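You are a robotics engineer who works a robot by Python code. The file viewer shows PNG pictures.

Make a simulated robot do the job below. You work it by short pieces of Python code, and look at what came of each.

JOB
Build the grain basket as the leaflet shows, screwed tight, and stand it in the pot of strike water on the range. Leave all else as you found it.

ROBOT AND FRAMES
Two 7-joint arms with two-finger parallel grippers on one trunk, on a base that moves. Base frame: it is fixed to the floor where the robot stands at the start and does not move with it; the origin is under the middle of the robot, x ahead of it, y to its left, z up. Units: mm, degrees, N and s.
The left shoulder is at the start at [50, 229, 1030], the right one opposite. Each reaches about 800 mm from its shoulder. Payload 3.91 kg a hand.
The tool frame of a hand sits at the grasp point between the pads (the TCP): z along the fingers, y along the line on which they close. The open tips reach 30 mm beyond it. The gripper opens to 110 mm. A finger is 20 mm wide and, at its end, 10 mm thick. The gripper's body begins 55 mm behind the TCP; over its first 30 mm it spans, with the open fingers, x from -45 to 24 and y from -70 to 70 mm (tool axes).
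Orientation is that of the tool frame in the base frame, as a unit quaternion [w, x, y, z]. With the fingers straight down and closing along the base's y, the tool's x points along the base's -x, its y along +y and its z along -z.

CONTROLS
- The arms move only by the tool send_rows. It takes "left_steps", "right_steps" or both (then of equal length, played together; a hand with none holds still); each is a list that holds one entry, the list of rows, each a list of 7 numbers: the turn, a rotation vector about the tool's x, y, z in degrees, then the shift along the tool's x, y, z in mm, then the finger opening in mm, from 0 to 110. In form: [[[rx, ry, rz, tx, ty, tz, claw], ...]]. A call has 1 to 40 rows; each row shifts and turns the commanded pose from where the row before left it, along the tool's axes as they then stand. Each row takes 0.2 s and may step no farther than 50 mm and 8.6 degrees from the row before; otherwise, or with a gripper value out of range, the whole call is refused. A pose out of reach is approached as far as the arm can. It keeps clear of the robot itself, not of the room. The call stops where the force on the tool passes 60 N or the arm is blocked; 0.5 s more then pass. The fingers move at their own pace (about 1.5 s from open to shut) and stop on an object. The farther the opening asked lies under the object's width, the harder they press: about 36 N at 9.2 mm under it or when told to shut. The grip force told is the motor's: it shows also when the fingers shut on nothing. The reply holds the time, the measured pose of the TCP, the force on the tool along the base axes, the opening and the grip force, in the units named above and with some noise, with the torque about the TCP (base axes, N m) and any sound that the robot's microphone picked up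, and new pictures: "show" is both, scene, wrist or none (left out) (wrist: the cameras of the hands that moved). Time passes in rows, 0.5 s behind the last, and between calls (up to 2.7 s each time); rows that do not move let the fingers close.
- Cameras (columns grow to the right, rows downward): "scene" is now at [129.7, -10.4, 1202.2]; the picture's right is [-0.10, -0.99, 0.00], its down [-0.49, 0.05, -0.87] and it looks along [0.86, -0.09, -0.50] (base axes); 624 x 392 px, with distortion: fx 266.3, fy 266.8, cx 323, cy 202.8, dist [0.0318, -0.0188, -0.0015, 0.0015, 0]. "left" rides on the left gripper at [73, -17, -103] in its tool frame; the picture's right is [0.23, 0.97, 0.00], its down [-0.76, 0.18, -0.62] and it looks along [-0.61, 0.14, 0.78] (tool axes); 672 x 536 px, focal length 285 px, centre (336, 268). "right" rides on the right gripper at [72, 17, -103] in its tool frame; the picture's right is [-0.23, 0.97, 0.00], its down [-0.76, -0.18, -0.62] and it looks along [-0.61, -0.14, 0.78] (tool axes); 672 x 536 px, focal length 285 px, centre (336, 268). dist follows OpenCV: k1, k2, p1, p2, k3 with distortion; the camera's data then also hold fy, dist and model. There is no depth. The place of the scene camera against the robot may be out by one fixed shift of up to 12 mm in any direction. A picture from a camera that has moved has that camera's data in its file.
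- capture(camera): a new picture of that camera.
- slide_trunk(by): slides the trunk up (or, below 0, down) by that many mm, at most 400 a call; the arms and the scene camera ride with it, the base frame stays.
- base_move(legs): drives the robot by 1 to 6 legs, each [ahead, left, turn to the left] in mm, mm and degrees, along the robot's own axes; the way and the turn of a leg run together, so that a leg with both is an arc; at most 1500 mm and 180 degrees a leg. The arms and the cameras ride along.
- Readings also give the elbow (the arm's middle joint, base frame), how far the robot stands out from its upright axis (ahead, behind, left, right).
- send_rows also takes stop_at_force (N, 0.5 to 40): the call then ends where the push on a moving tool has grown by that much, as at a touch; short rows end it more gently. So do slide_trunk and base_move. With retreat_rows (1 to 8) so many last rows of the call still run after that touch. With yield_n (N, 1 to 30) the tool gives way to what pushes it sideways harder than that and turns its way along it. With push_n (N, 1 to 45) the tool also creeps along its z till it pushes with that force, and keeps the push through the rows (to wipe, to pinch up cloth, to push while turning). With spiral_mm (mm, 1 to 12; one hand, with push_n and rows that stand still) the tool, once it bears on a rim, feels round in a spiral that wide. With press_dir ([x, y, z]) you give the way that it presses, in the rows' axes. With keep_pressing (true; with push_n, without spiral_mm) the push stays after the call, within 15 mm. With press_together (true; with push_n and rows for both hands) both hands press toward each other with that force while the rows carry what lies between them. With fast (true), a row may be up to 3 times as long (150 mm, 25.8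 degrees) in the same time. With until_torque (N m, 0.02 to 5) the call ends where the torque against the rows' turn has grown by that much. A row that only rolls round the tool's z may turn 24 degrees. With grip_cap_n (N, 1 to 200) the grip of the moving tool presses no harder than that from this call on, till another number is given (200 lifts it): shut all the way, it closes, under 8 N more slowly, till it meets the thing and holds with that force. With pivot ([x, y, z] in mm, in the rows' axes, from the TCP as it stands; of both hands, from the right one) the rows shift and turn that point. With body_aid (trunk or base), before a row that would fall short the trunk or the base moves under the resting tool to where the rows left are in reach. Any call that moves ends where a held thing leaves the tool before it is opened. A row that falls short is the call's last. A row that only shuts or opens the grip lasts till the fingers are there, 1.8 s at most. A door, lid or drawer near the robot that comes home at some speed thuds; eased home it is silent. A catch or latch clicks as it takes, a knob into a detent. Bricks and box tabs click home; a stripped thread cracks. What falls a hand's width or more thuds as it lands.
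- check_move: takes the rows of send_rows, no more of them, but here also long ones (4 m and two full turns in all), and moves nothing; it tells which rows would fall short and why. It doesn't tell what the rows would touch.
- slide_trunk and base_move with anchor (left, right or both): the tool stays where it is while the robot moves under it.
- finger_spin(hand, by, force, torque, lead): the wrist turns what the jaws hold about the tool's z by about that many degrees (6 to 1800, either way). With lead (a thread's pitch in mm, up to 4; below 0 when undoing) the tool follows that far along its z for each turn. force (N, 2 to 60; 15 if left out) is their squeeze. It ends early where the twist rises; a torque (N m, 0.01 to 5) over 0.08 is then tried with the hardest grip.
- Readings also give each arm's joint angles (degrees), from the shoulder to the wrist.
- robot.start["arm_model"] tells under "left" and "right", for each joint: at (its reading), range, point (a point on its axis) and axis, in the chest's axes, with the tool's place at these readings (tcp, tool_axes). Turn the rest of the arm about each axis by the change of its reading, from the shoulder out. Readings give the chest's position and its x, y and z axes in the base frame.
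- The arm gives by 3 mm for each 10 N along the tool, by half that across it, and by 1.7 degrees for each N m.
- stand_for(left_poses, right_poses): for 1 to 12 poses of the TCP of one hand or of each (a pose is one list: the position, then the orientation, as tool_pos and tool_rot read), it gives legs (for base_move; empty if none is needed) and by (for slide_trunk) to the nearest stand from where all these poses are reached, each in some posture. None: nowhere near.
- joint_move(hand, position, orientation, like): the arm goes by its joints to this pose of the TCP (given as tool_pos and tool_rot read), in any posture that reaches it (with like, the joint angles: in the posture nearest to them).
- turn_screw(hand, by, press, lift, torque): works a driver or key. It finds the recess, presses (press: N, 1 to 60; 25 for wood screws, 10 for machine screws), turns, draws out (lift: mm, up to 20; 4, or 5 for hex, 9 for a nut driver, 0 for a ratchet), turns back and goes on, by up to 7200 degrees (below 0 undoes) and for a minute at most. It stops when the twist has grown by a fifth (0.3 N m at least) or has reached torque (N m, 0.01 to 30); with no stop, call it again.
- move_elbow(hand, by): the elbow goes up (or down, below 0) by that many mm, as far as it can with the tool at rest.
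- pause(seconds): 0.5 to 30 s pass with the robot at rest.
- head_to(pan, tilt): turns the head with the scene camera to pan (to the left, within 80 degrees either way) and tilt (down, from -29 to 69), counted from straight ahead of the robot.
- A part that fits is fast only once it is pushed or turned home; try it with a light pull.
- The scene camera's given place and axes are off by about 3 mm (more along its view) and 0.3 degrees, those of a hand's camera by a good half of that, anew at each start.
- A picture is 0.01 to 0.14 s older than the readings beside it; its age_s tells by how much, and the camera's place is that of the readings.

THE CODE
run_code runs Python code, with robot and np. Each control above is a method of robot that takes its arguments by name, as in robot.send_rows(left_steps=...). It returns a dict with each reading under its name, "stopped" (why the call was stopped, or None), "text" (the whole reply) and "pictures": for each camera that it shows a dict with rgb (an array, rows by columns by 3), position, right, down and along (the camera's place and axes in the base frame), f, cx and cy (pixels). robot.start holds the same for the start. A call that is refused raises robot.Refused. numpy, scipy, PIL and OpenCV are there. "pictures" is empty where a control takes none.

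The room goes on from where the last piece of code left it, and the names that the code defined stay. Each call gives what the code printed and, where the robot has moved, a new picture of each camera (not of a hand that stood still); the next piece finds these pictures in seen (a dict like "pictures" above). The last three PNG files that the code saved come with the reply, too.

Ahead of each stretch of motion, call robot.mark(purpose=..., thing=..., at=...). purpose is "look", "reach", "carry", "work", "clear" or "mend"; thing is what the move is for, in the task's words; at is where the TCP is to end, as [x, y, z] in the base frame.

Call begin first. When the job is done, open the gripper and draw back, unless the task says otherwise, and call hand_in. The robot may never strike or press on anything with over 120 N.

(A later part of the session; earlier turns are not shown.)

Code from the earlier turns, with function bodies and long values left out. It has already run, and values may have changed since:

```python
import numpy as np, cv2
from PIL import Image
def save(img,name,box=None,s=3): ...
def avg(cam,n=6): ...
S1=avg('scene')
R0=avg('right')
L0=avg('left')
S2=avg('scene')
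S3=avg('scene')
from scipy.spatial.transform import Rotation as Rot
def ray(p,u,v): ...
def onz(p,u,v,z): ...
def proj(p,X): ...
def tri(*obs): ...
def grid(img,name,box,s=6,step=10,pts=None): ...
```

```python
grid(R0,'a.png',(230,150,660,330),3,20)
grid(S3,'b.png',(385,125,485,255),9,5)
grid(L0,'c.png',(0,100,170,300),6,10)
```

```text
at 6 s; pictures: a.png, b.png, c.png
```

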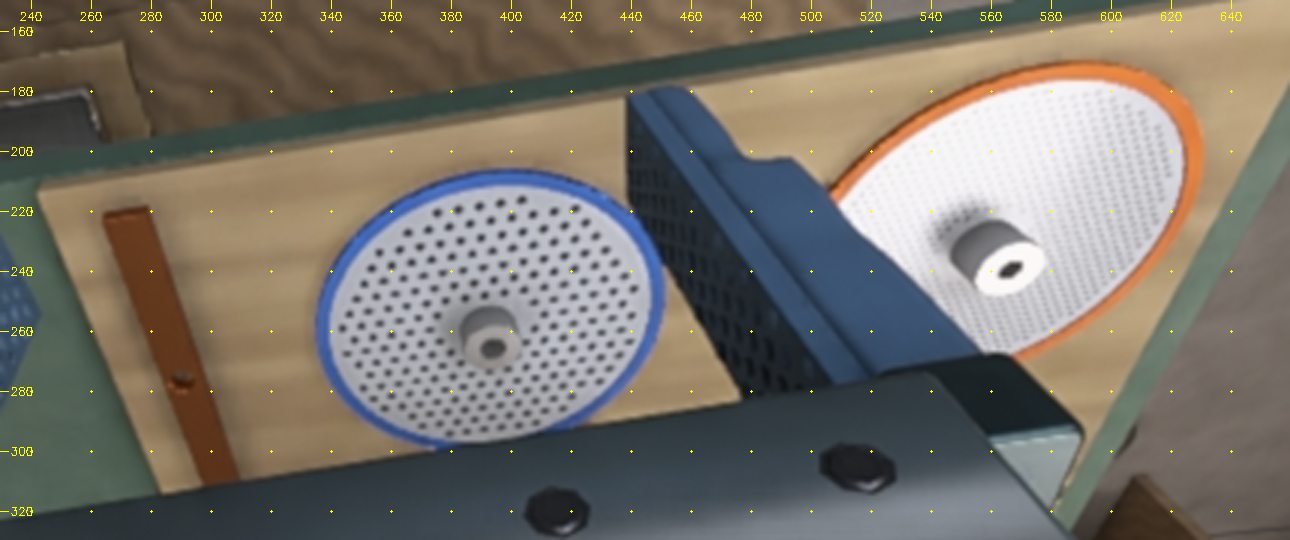

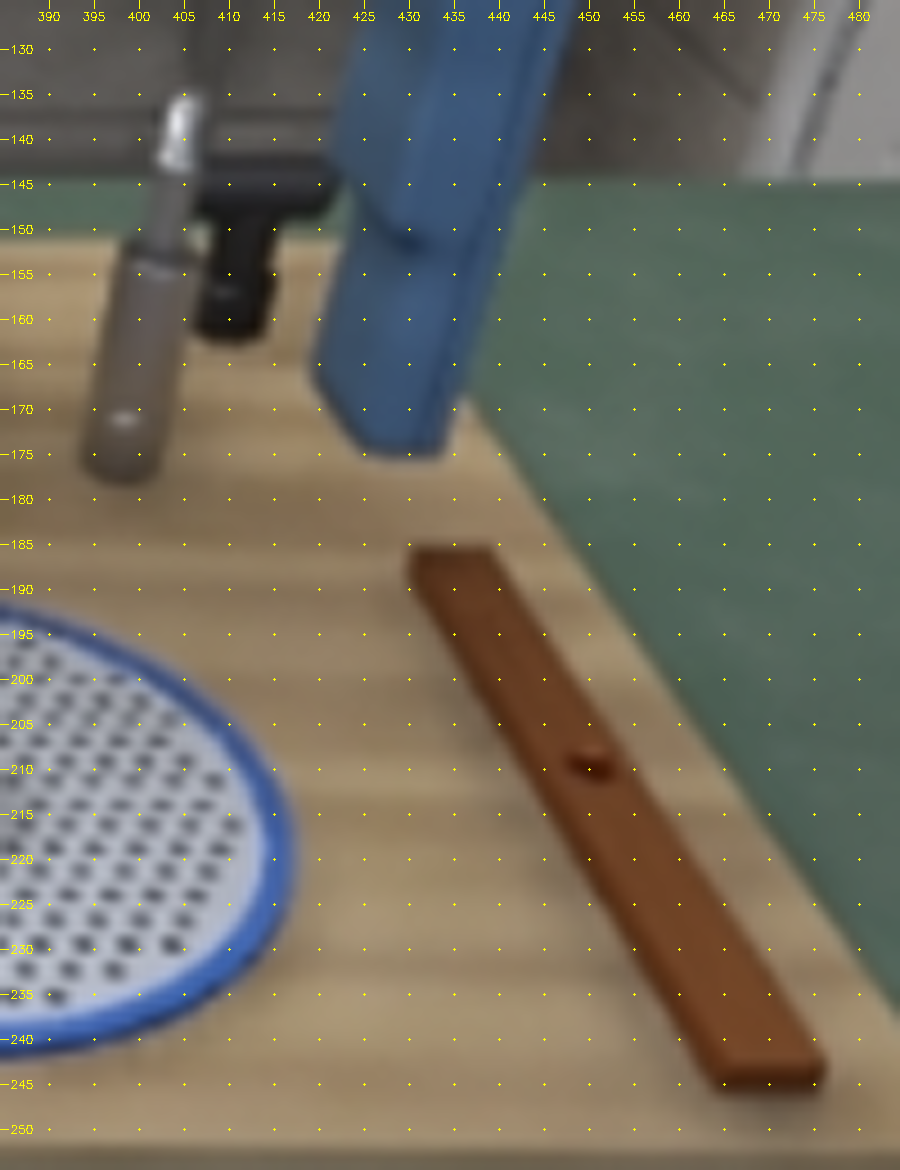

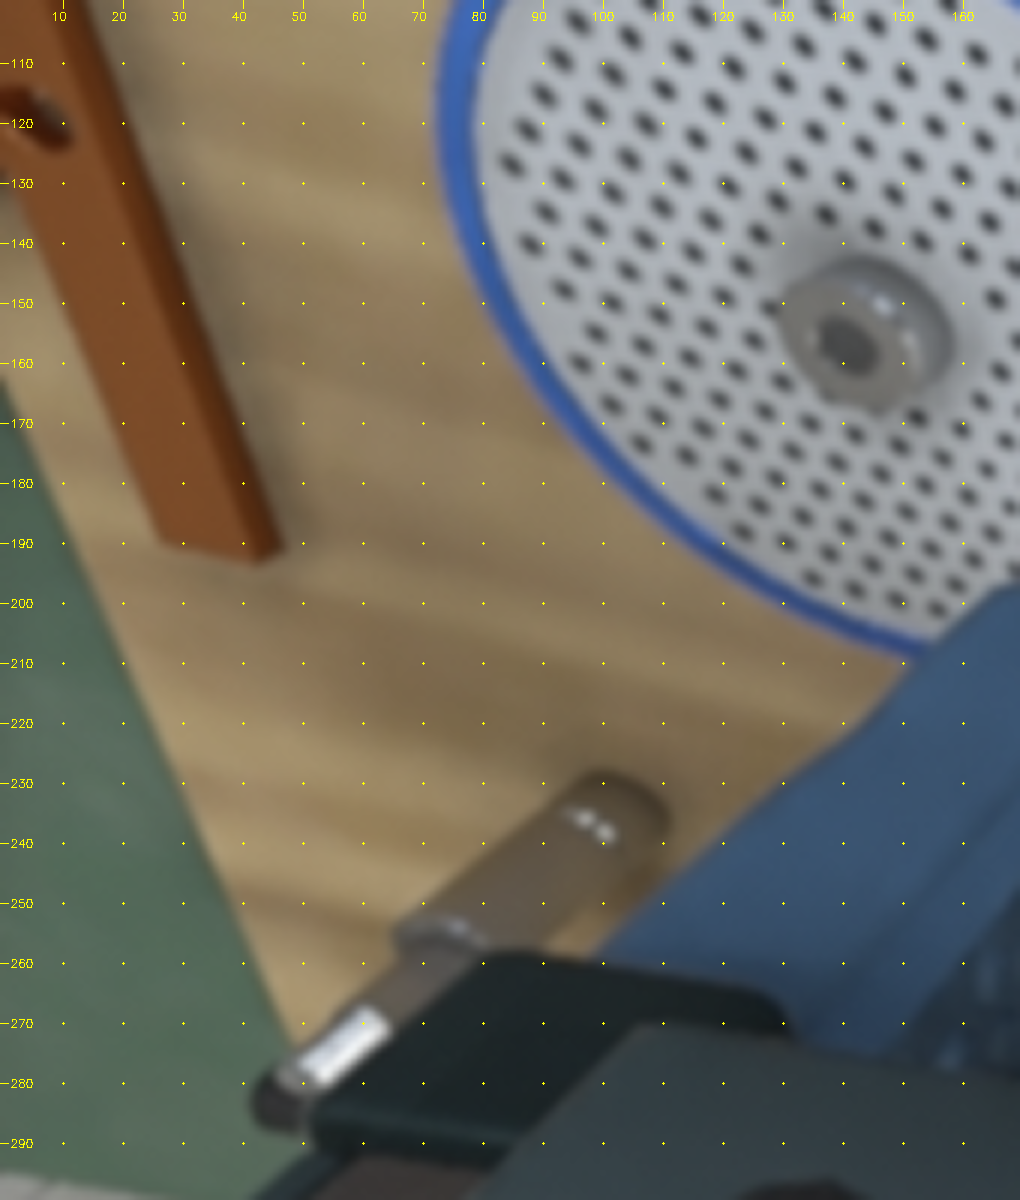

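```python
oL=(L0,317,199.7);oR=(R0,566.5,239.3);oS=(S3,265,207)
bL=(L0,140.8,157.3);bR=(R0,394,265.8);bS=(S3,375.6,206.5)
hL=(L0,5,119.5);hR=(R0,290.3,277);hS=(S3,450.2,209.4)
for n,o in dict(orange=(oL,oR,oS),blue=(bL,bR,bS),barhole=(hL,hR,hS)).items():
    X,e=tri(*o[:2]);print(n,X,e,tri(*o),proj(S3,X),o[2][1:])
# bar corners
print('bar far', tri((L0,26.5,190.2),(S3,439,185.5)), tri((L0,42.5,193.5),(S3,430.3,185.5)))
print('bar near', tri((R0,264.5,222),(S3,476,243)), tri((R0,279,220),(S3,464,243)))
print('board corner',tri((R0,243,213),(S3,495,252.5)))
print('post top',tri((L0,49.5,279),(S3,405.3,135.5)))
print('post shoulder',tri((L0,73,256.5),(S3,402.3,152.5)))
print('post base',tri((L0,102,236),(S3,397.7,175.5)))
```

```text
orange [585.6  96.4 826.7] [1.7, 1.7] (array([578.8,  91.9, 845.8]), [5.7, 8.9, 9.6]) [[265.16845299 216.5685552 ]] (265, 207)
blue [ 579.4 -149.6  825.4] [1.3, 1.3] (array([ 574., -145.,  842.]), [5.5, 8.0, 9.2]) [[377.46504297 215.03972549]] (375.6, 206.5)
barhole [ 572.  -316.6  816.5] [1.0, 1.0] (array([ 565.3, -305.1,  835.1]), [5.6, 7.8, 8.4]) [[452.80323859 217.7441218 ]] (450.2, 209.4)
bar far (array([ 658. , -310.3,  842.7]), [4.9, 4.9]) (array([ 657.3, -288.7,  844.1]), [4.8, 4.8])
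bar near (array([ 455.5, -301.9,  850.3]), [5.9, 5.9]) (array([ 459.2, -283.6,  846.8]), [6.5, 6.5])
board corner (array([ 439.1, -327.6,  843.5]), [4.2, 4.2])
post top (array([ 716.7, -227.4,  947. ]), [4.6, 4.6])
post shoulder (array([ 709.2, -224.5,  907. ]), [5.3, 5.3])
post base (array([ 719.2, -228.7,  838.8]), [4.0, 4.0])
at 6 s; pictures: none, as the robot has not moved
```

```python
def q2R(q): return Rot.from_quat([q[1],q[2],q[3],q[0]]).as_matrix()
def R2q(R):
    q=Rot.from_matrix(R).as_quat(); return [q[3],q[0],q[1],q[2]]
st=robot.start
def tips(h,st):
    p=np.array(st[h+'_tool_pos']);R=q2R(st[h+'_tool_rot']);w=st[h+'_opening']/2
    return np.array([p+R@np.array([x,s*y,30]) for s in(1,-1) for y in (w,w+10) for x in(-10,10)])
S0=robot.start['pictures']['scene']
T=np.vstack([tips('left',st),tips('right',st)])
grid(S0,'a.png',(120,90,290,170),7,10,proj(S0,T))
grid(S0,'b.png',(390,160,560,240),7,10,proj(S0,T))
grid(R0,'c.png',(160,160,520,300),3,20,proj(R0,tips('right',st)))
print(proj(S0,T).round(1))
```

```text
[[167.4 147.7]
 [160.8 152.9]
 [159.1 147.9]
 [152.1 153.2]
 [255.3 145.4]
 [253.5 150.4]
 [263.  145.2]
 [261.6 150.2]
 [409.8 211.7]
 [416.9 221.3]
 [401.3 212.2]
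 [408.  221.9]
 [500.7 206.3]
 [513.  215.4]
 [508.7 205.8]
 [521.4 214.8]]
at 6 s; pictures: a.png, b.png, c.png
```

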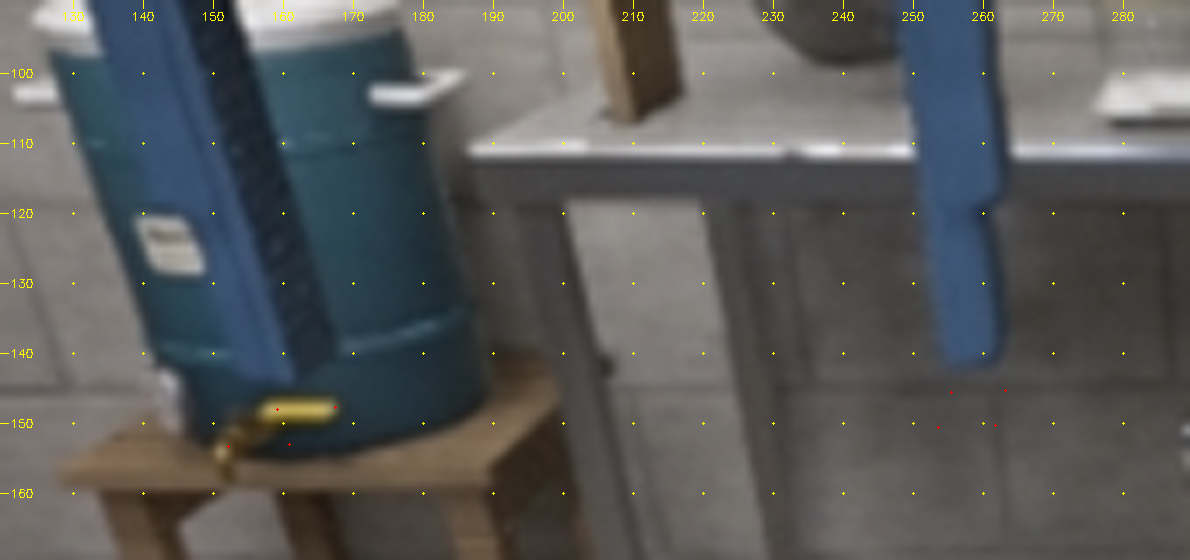

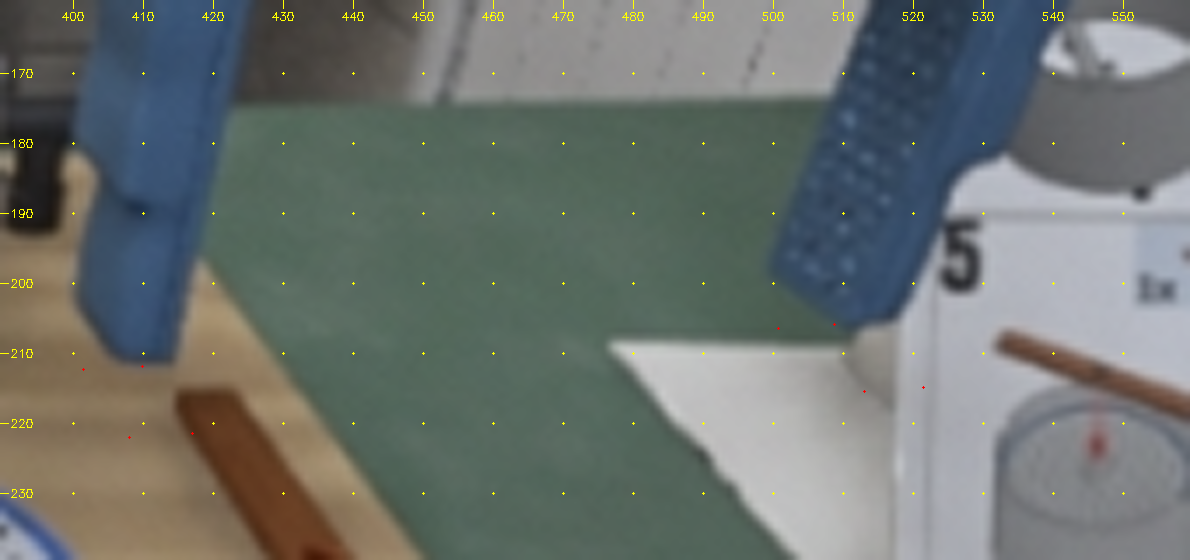

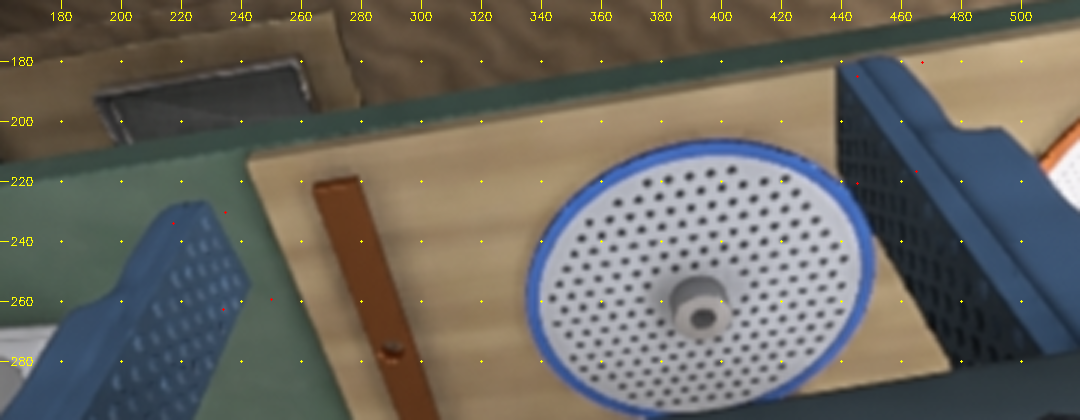

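```python
def edges(h,st):
    p=np.array(st[h+'_tool_pos']);R=q2R(st[h+'_tool_rot']);w=st[h+'_opening']/2
    E=[]
    for s in(1,-1):
        for x in(-10,10):
            for z in np.arange(-30,31,3):E.append([x,s*w,z])
        for x in np.arange(-10,11,2):E.append([x,s*w,30])
    return p+np.array(E)@R.T
def two(p,h,b1,b2,name):
    grid(p,'t1.png',b1,6,10,proj(p,edges(h,st)));grid(p,'t2.png',b2,6,10,proj(p,edges(h,st)))
    Image.fromarray(np.hstack([np.array(Image.open('t1.png')),np.array(Image.open('t2.png'))])).save(name)
    import os;os.remove('t1.png');os.remove('t2.png')
two(R0,'right',(160,210,270,340),(420,165,530,295),'a.png')
two(L0,'left',(140,160,250,290),(420,210,530,340),'b.png')
```

```text
at 6 s; pictures: a.png, b.png
```

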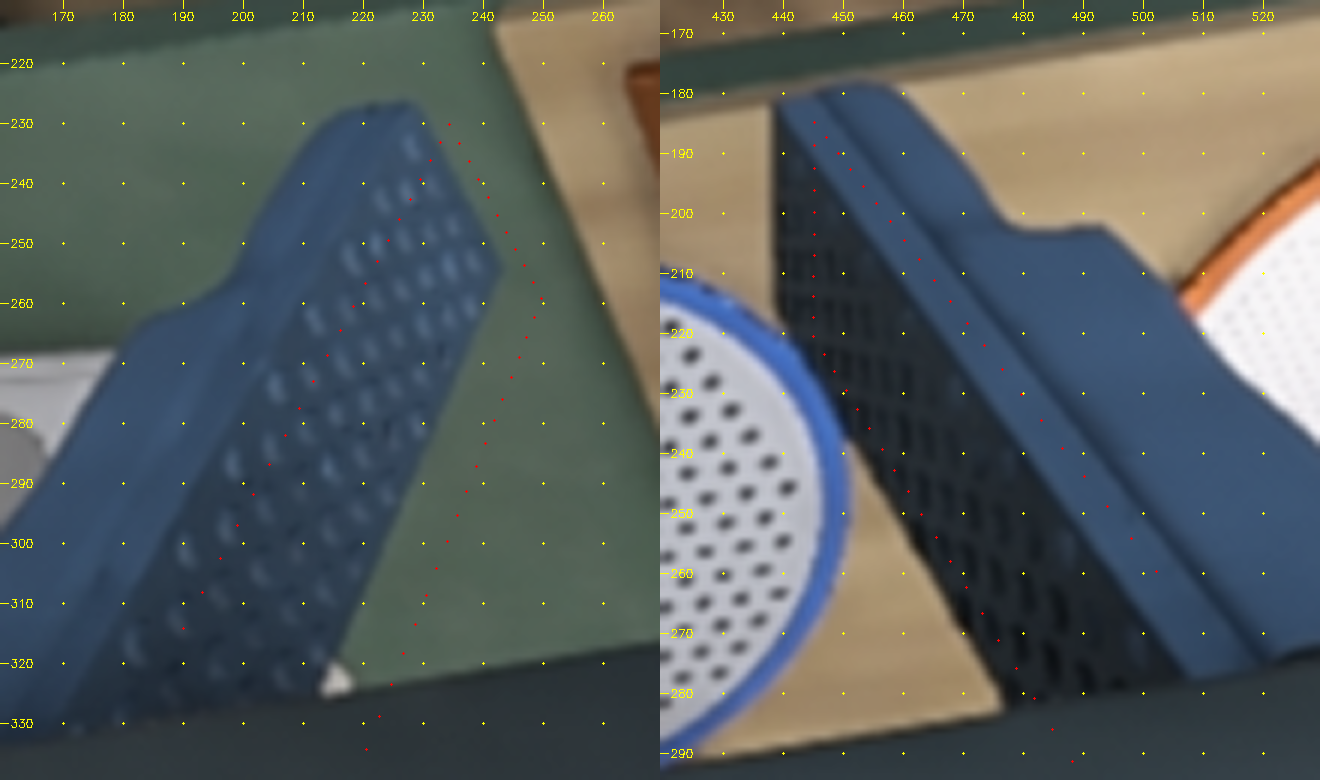

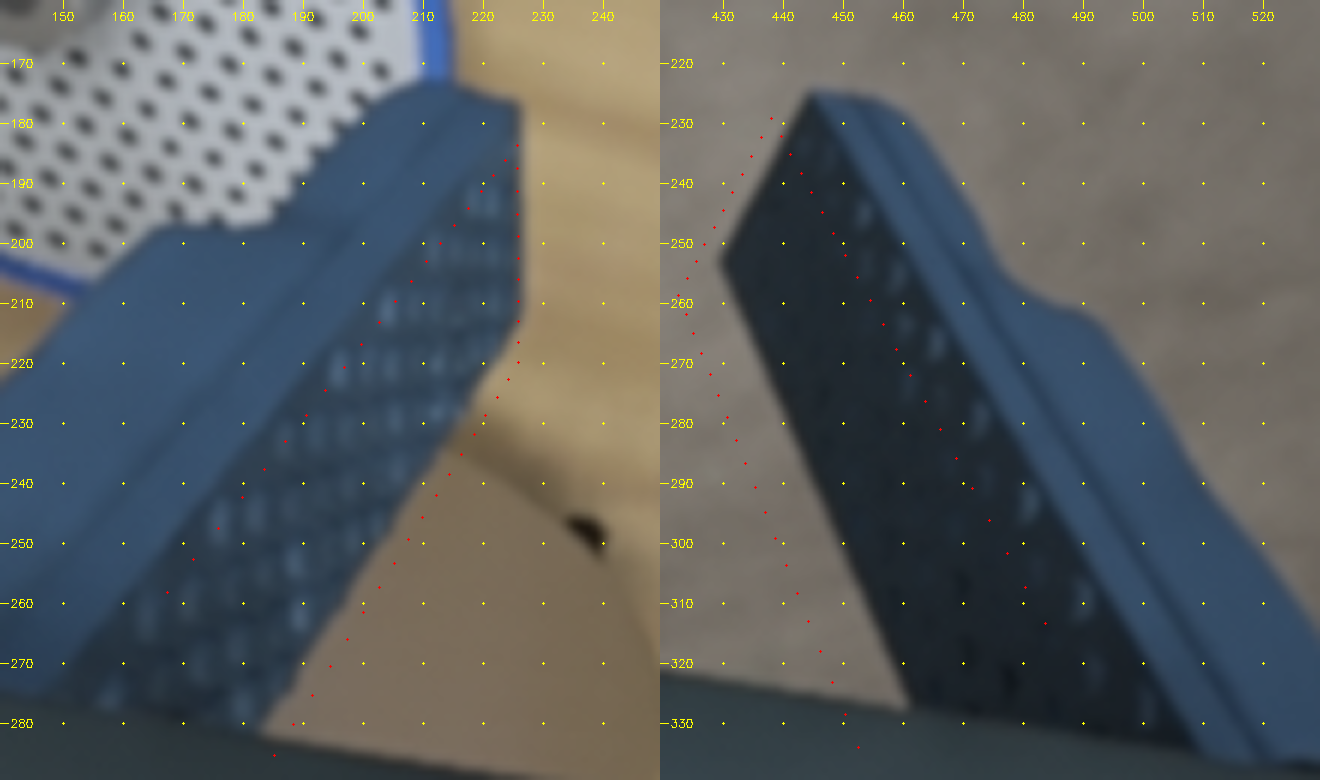

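```python
from scipy.optimize import least_squares
def tag(p,cam,st):
    p=dict(p);p['cam']=cam
    if cam!='scene':
        p['tp']=np.array(st[cam+'_tool_pos'],float);p['tR']=q2R(st[cam+'_tool_rot'])
    else:
        p['head']=np.array(st['chest axes'],float).T
    return p
R0=tag(R0,'right',st);L0=tag(L0,'left',st)
S0=tag(S0,'scene',st);S1=tag(S1,'scene',st);S2=tag(S2,'scene',st);S3=tag(S3,'scene',st)
CAL={'left':np.zeros(6),'right':np.zeros(6),'scene':np.zeros(9)}
def cor(p,cal=None):
    c=(cal or CAL)[p['cam']];q=dict(p)
    A=np.stack([p['right'],p['down'],p['along']],1)
    U,_,Vt=np.linalg.svd(A);A=U@Vt
    q['position']=p['position']+A@c[:3]
    if p['cam']=='scene': q['position']=q['position']+p['head']@c[6:9]
    A=A@Rot.from_rotvec(np.radians(c[3:6])).as_matrix()
    q['right'],q['down'],q['along']=A.T
    return q
# fingertip obs: pic, hand, side, xsign, uv
FT=[(R0,'right',-1,1,(228.5,226)),(R0,'right',-1,-1,(243,254.3)),(R0,'right',1,1,(438,181)),(R0,'right',1,-1,(438.3,216)),
    (L0,'left',-1,1,(226,176.5)),(L0,'left',-1,-1,(226.5,213)),(L0,'left',1,1,(444.5,224.5)),(L0,'left',1,-1,(429,253)),
    (S0,'left',1,-1,(168,139.5)),(S0,'left',1,1,(161.5,144.5)),(S0,'left',-1,1,(253.5,142)),(S0,'right',1,1,(414.5,211.5)),(S0,'right',-1,-1,(499,198.5)),(S0,'right',-1,1,(511,207))]
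FE=[(R0,'right',-1,-1,(214.5,321)),(R0,'right',1,-1,(477,283)),(R0,'right',1,1,(507.5,277.5)),
    (L0,'left',-1,-1,(182.5,281.5)),(L0,'left',1,-1,(461.5,327.5)),(L0,'left',1,1,(508,334))]
PT={'orange':[oL,oR,oS],'blue':[bL,bR,bS],'hole':[hL,hR,hS],
 'bf1':[(L0,26.5,190.2),(S3,439,185.5)],'bf2':[(L0,42.5,193.5),(S3,430.3,185.5)],
 'bn1':[(R0,264.5,222),(S3,476,243)],'bn2':[(R0,279,220),(S3,464,243)],
 'ptop':[(L0,49.5,279),(S3,405.3,135.5)]}
def unpack(x): return {'left':x[:6],'right':x[6:12],'scene':x[12:21]}
def res(x,verbose=False):
    cal=unpack(x);zt,hw,dy=30+x[21],10+x[22],x[23];r=[]
    r+=list(x[:12]/np.array([1.8,1.8,2.2,.18,.18,.18]*2));r+=list(x[12:21]/np.array([3,3,4,.3,.3,.3,6,6,6]));r+=[x[21]/1.,x[22]/.4,x[23]/.5]
    for p,h,s,xs,uv in FT:
        X=np.array(st[h+'_tool_pos'])+q2R(st[h+'_tool_rot'])@[xs*hw,s*(st[h+'_opening']/2+dy),zt]
        e=proj(cor(p,cal),X)[0]-uv;r+=list(e/1.0)
        if verbose:print(p['cam'],h,s,xs,e.round(1))
    for p,h,s,xs,uv in FE:
        X=[np.array(st[h+'_tool_pos'])+q2R(st[h+'_tool_rot'])@[xs*hw,s*(st[h+'_opening']/2+dy),z] for z in(30,-30)]
        a,b=proj(cor(p,cal),X);n=(b-a)/np.linalg.norm(b-a);e=n[0]*(uv[1]-a[1])-n[1]*(uv[0]-a[0]);r.append(e/1.0)
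        if verbose:print('edge',p['cam'],round(e,1))
    for i,(n,obs) in enumerate(PT.items()):
        X=x[24+3*i:27+3*i]
        for p,u,v in obs:
            e=proj(cor(p,cal),X)[0]-(u,v);r+=list(e/.6)
            if verbose:print(n,p['cam'],X.round(1),e.round(1))
    return np.array(r)
x0=np.concatenate([np.zeros(24)]+[tri(*o)[0] for o in PT.values()])
sol=least_squares(res,x0);res(sol.x,True);print(sol.x[:24].round(2),sol.cost)
CAL=unpack(sol.x)
```

```text
Traceback (most recent call last):
  File "code10", line 51, in <module>
    sol=least_squares(res,x0);res(sol.x,True);print(sol.x[:24].round(2),sol.cost)
  File "code10", line 47, in res
    e=proj(cor(p,cal),X)[0]-(u,v);r+=list(e/.6)
           ~~~^^^^^^^
  File "code10", line 14, in cor
    c=(cal or CAL)[p['cam']];q=dict(p)
                   ~^^^^^^^
KeyError: 'cam'
at 6 s; pictures: none, as the robot has not moved
```

```python
oL=(L0,317,199.7);oR=(R0,566.5,239.3);oS=(S3,265,207)
bL=(L0,140.8,157.3);bR=(R0,394,265.8);bS=(S3,375.6,206.5)
hL=(L0,5,119.5);hR=(R0,290.3,277);hS=(S3,450.2,209.4)
PT.update({'orange':[oL,oR,oS],'blue':[bL,bR,bS],'hole':[hL,hR,hS]})
sol=least_squares(res,x0);res(sol.x,True);print(sol.x[:24].round(2),sol.cost)
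CAL=unpack(sol.x)
```

```text
right right -1 1 [-0.6  0.4]
right right -1 -1 [0.  0.1]
right right 1 1 [-0.3  0.3]
right right 1 -1 [-0.3 -0.4]
left left -1 1 [0.5 0.1]
left left -1 -1 [ 0.2 -0.2]
left left 1 1 [-0.1 -0.2]
left left 1 -1 [-0.3  0.5]
scene left 1 -1 [-0.4  0. ]
scene left 1 1 [-0.1 -0.2]
scene left -1 1 [0.5 0.2]
scene right 1 1 [0.2 0.4]
scene right -1 -1 [-0.2 -0.5]
scene right -1 1 [-0.6 -0.7]
edge right 0.4
edge right 0.5
edge right 0.2
edge left -0.0
edge left -0.9
edge left 0.5
orange left [583.3  94.9 837.2] [-0. -0.]
orange right [583.3  94.9 837.2] [0.1 0.2]
orange scene [583.3  94.9 837.2] [0.1 0.3]
blue left [ 579.5 -146.   832.8] [-0.1  0.1]
blue right [ 579.5 -146.   832.8] [ 0.1 -0.1]
blue scene [ 579.5 -146.   832.8] [0.1 0.1]
hole left [ 573.3 -311.5  822.6] [-0.1  0.1]
hole right [ 573.3 -311.5  822.6] [ 0.1 -0. ]
hole scene [ 573.3 -311.5  822.6] [-0.1  0.2]
bf1 left [ 676.  -329.3  819.2] [-0.1  0. ]
bf1 scene [ 676.  -329.3  819.2] [-0.1  0.1]
bf2 left [ 675.3 -306.6  820.6] [-0.  0.]
bf2 scene [ 675.3 -306.6  820.6] [-0.  0.]
bn1 right [ 468.1 -313.7  824.2] [0. 0.]
bn1 scene [ 468.1 -313.7  824.2] [0. 0.]
bn2 right [ 471.1 -293.6  821.7] [0.2 0.1]
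bn2 scene [ 471.1 -293.6  821.7] [0.3 0.2]
ptop left [ 736.8 -241.4  929.5] [ 0.1 -0.1]
ptop scene [ 736.8 -241.4  929.5] [ 0.2 -0.2]
[-1.57  2.15  3.27 -0.1  -0.14 -0.07  3.09  1.96 -1.1  -0.13  0.21 -0.06
 -0.19  2.01 -0.21 -0.43  0.05 -0.11 -5.58  0.04 -4.02  0.33 -0.37  0.42] 11.925779407805331
at 6 s; pictures: none, as the robot has not moved
```

```python
cL0,cR0,cS0,cS1,cS2,cS3=[cor(p) for p in(L0,R0,S0,S1,S2,S3)]
def circ(c,r,n=72):
    t=np.linspace(0,2*np.pi,n,endpoint=False);return np.stack([c[0]+r*np.cos(t),c[1]+r*np.sin(t),np.full(n,float(c[2]))],1)
def fitcirc(obs,x0,fixr=None,fixz=None):
    def f(x):
        r=[]
        for p,pts in obs:
            for u,v in pts:
                X=onz(p,u,v,fixz if fixz is not None else x[2]);r.append(np.hypot(*(X[:2]-x[:2]))-(fixr or x[3]))
        return r
    s=least_squares(f,x0);return s.x.round(1),round(float(np.sqrt(np.mean(s.fun**2))),2)
def rimpts(p,c,r,col,rr=(0.75,1.2)):
    im=p['rgb'].astype(float);out=[]
    from scipy.ndimage import map_coordinates as mc
    sc=(im[...,0]-im[...,2]) if col=='o' else (im[...,2]-im[...,0])
    for t in np.linspace(0,2*np.pi,60,endpoint=False):
        rs=np.linspace(r*rr[0],r*rr[1],120);X=np.stack([c[0]+rs*np.cos(t),c[1]+rs*np.sin(t),np.full(120,c[2])],1)
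        uv=proj(p,X);v=mc(sc,[uv[:,1],uv[:,0]],order=1);k=v.argmax()
        w=np.clip(v-(v[k]*0.75+0.25*max(v[0],v[-1])),0,None)
        if v[k]>(110 if col=='o' else 70) and v[0]<25 and (v[-1]<75 if col=='o' else v[-1]<0):out.append((uv*w[:,None]).sum(0)/w.sum())
    return out
for c,col in(((583,95,817),'o'),((579.5,-146,817),'b')):
    obs=[(p,rimpts(p,c,83,col)) for p in(cL0,cR0,cS3,cS1)]
    print([len(o[1]) for o in obs],fitcirc(obs,list(c)+[83]))
print('board corner',tri((cR0,243,213),(cS3,495,252.5)),onz(cS3,200.5,251.5,814),onz(cS3,250,150.5,814))
print('post shoulder',tri((cL0,73,256.5),(cS3,402.3,152.5)))
print('post base',tri((cL0,102,236),(cS3,397.7,175.5)))
grid(S3,'a.png',(295,95,390,195),11,5)
grid(S1,'b.png',(0,185,200,325),6,10)
grid(S0,'c.png',(280,130,410,225),9,5)
```

```text
[60, 35, 39, 16] (array([583.3,  94.9, 817. ,  87.1]), 0.48)
[39, 41, 37, 41] (array([ 578.4, -145.5,  817.3,   86.1]), 0.56)
board corner (array([ 451.1, -341.8,  816. ]), [1.3, 1.3]) [482.14196156 205.68237826 814.        ] [917.54888565 185.54234876 814.        ]
post shoulder (array([ 730. , -239.1,  886.5]), [0.5, 0.5])
post base (array([ 741.5, -244.3,  813.7]), [1.0, 1.0])
at 6 s; pictures: a.png, b.png, c.png
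```

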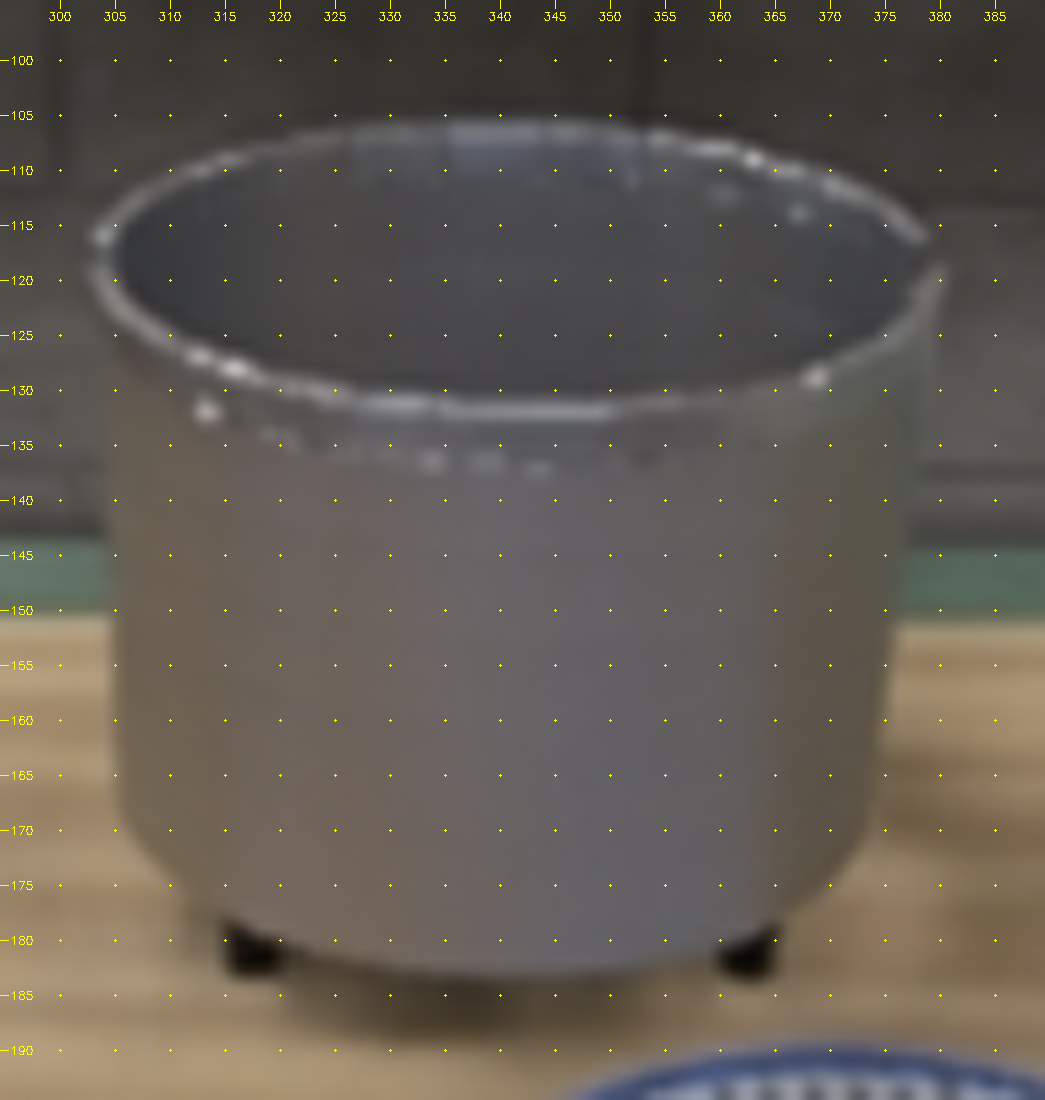

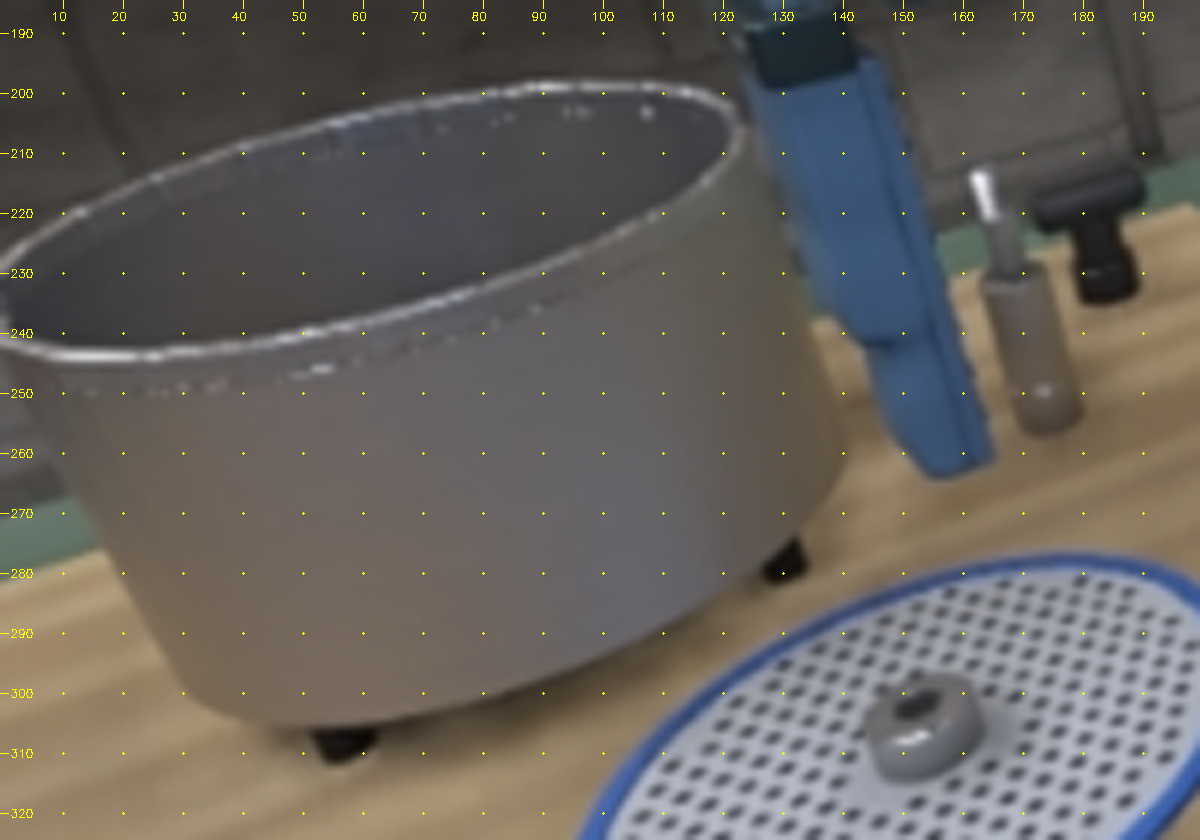

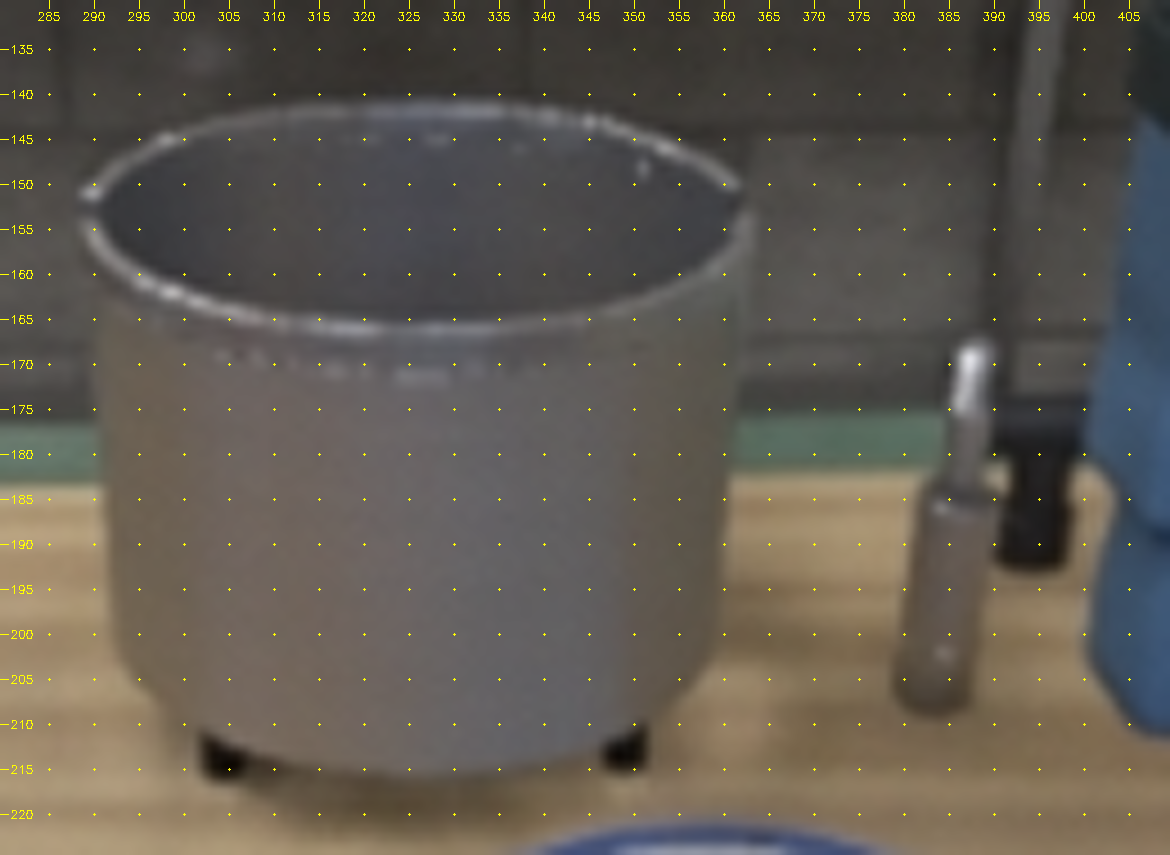

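```python
rim3=[(304,116),(303.5,119.5),(313,127),(316,128),(331,131.2),(343,132),(356,131),(368.7,128.8),(379.5,119.5),(378,115.7),(363,109),(354.5,107),(339,106.5),(315.5,109),(306,123)]
rim0=[(289.5,151),(289.5,155),(298.5,162),(319,166),(332,166),(355,161.5),(362,153.5),(361,150),(353.5,146),(345,143),(333,141.8),(298,145)]
rim1=[(13,220),(40,209.3),(57,204.3),(92,199),(115,200),(122.5,207),(117,214.7),(104,222.3),(76,233.5),(51,240),(18,243.7),(2,241.5)]
print(fitcirc([(cS3,rim3),(cS0,rim0),(cS1,rim1)],[760,-80,960,95]))
for z in(950,955,960,965):print(fitcirc([(cS3,rim3),(cS0,rim0),(cS1,rim1)],[760,-80,960,95],fixz=z))
print('feet',onz(cS3,317.7,182,814),onz(cS3,362.5,182,814),onz(cS1,57.5,309.5,814),onz(cS1,130.5,279.5,814),onz(cL0,237.5,248.5,814))
print('knob base',onz(cS3,410,160.5,814),onz(cS0,394,190.5,814),onz(cS1,184.3,232,814))
print('post base',onz(cS3,397.7,175.7,814),onz(cS0,383,206.3,814),onz(cS1,174.3,253.7,814),onz(cL0,102,236,814))
print('dowels',onz(cS3,256,179.5,814),onz(cS3,278,179.5,814),onz(cS3,264,159,814),onz(cS3,283.5,159,814))
print('bench',onz(cS3,185,254.5,808),onz(cS3,248,143.5,808))
```

```text
(array([775.8, -84.8, 963.2,  93. ]), 1.39)
(array([ 813.6,  -88.2, -269.4,   98.1]), 2.0)
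(array([799.2, -86.9, 927.6,  96.2]), 1.65)
(array([784.9, -85.6, 960.5,  94.2]), 1.43)
(array([770.6, -84.3, 960. ,  92.3]), 1.4)
feet [717.75735689 -23.62563224 814.        ] [ 711.71256215 -141.51320475  814.        ] [716.78341521 -21.39944448 814.        ] [ 712.17288679 -140.0782099   814.        ] [715.81620206 -22.0064044  814.        ]
knob base [ 824.21312495 -303.67465726  814.        ] [ 827.57692078 -304.18328303  814.        ] [ 831.38594042 -303.46480815  814.        ]
post base [ 738.70848673 -242.66425977  814.        ] [ 738.86688235 -242.58225069  814.        ] [ 741.8905686  -241.79544395  814.        ] [ 741.97560539 -245.29311448  814.        ]
dowels [738.2581908  140.37614065 814.        ] [735.50713818  81.85989306 814.        ] [856.46187389 133.74795414 814.        ] [853.80847615  74.93673188 814.        ]
bench [481.77857061 235.62544296 808.        ] [985.76287025 204.39399488 808.        ]
at 6 s; pictures: none, as the robot has not moved
```

```python
qd=[0,0,1,0]
def show(r):
    print({k:v for k,v in r.items() if k not in('pictures','text')} if isinstance(r,dict) else r)
for name,rp in dict(body=[[775,-85,865]+qd,[775,-85,1050]+qd],allp=[[775,-85,865]+qd,[775,-85,1050]+qd,[828,-304,870]+qd,[740,-243,900]+qd,[583,95,850]+qd,[579,-146,850]+qd,[573,-311,845]+qd]).items():
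    try:
        r=robot.stand_for(right_poses=rp);print(name,r['text'])
    except Exception as e:print(name,e)
try:
    r=robot.stand_for(left_poses=[[775,-85,865]+qd,[775,-85,1050]+qd,[583,95,850]+qd],right_poses=rp);print(r['text'])
except Exception as e:print(e)
grid(S1,'a.png',(100,20,300,230),6,10)
grid(S0,'b.png',(400,0,624,215),5,10)
grid(S0,'c.png',(100,0,290,160),6,10)
```

```text
body legs: [[150.0, 0.0, 0.0], [0.0, 0.0, 30.0]]
by: 100.0
allp legs: [[150.0, 0.0, 0.0], [0.0, 0.0, 30.0]]
by: 100.0
legs: None
by: None
at 6 s; pictures: scene, a.png, b.png, c.png
```

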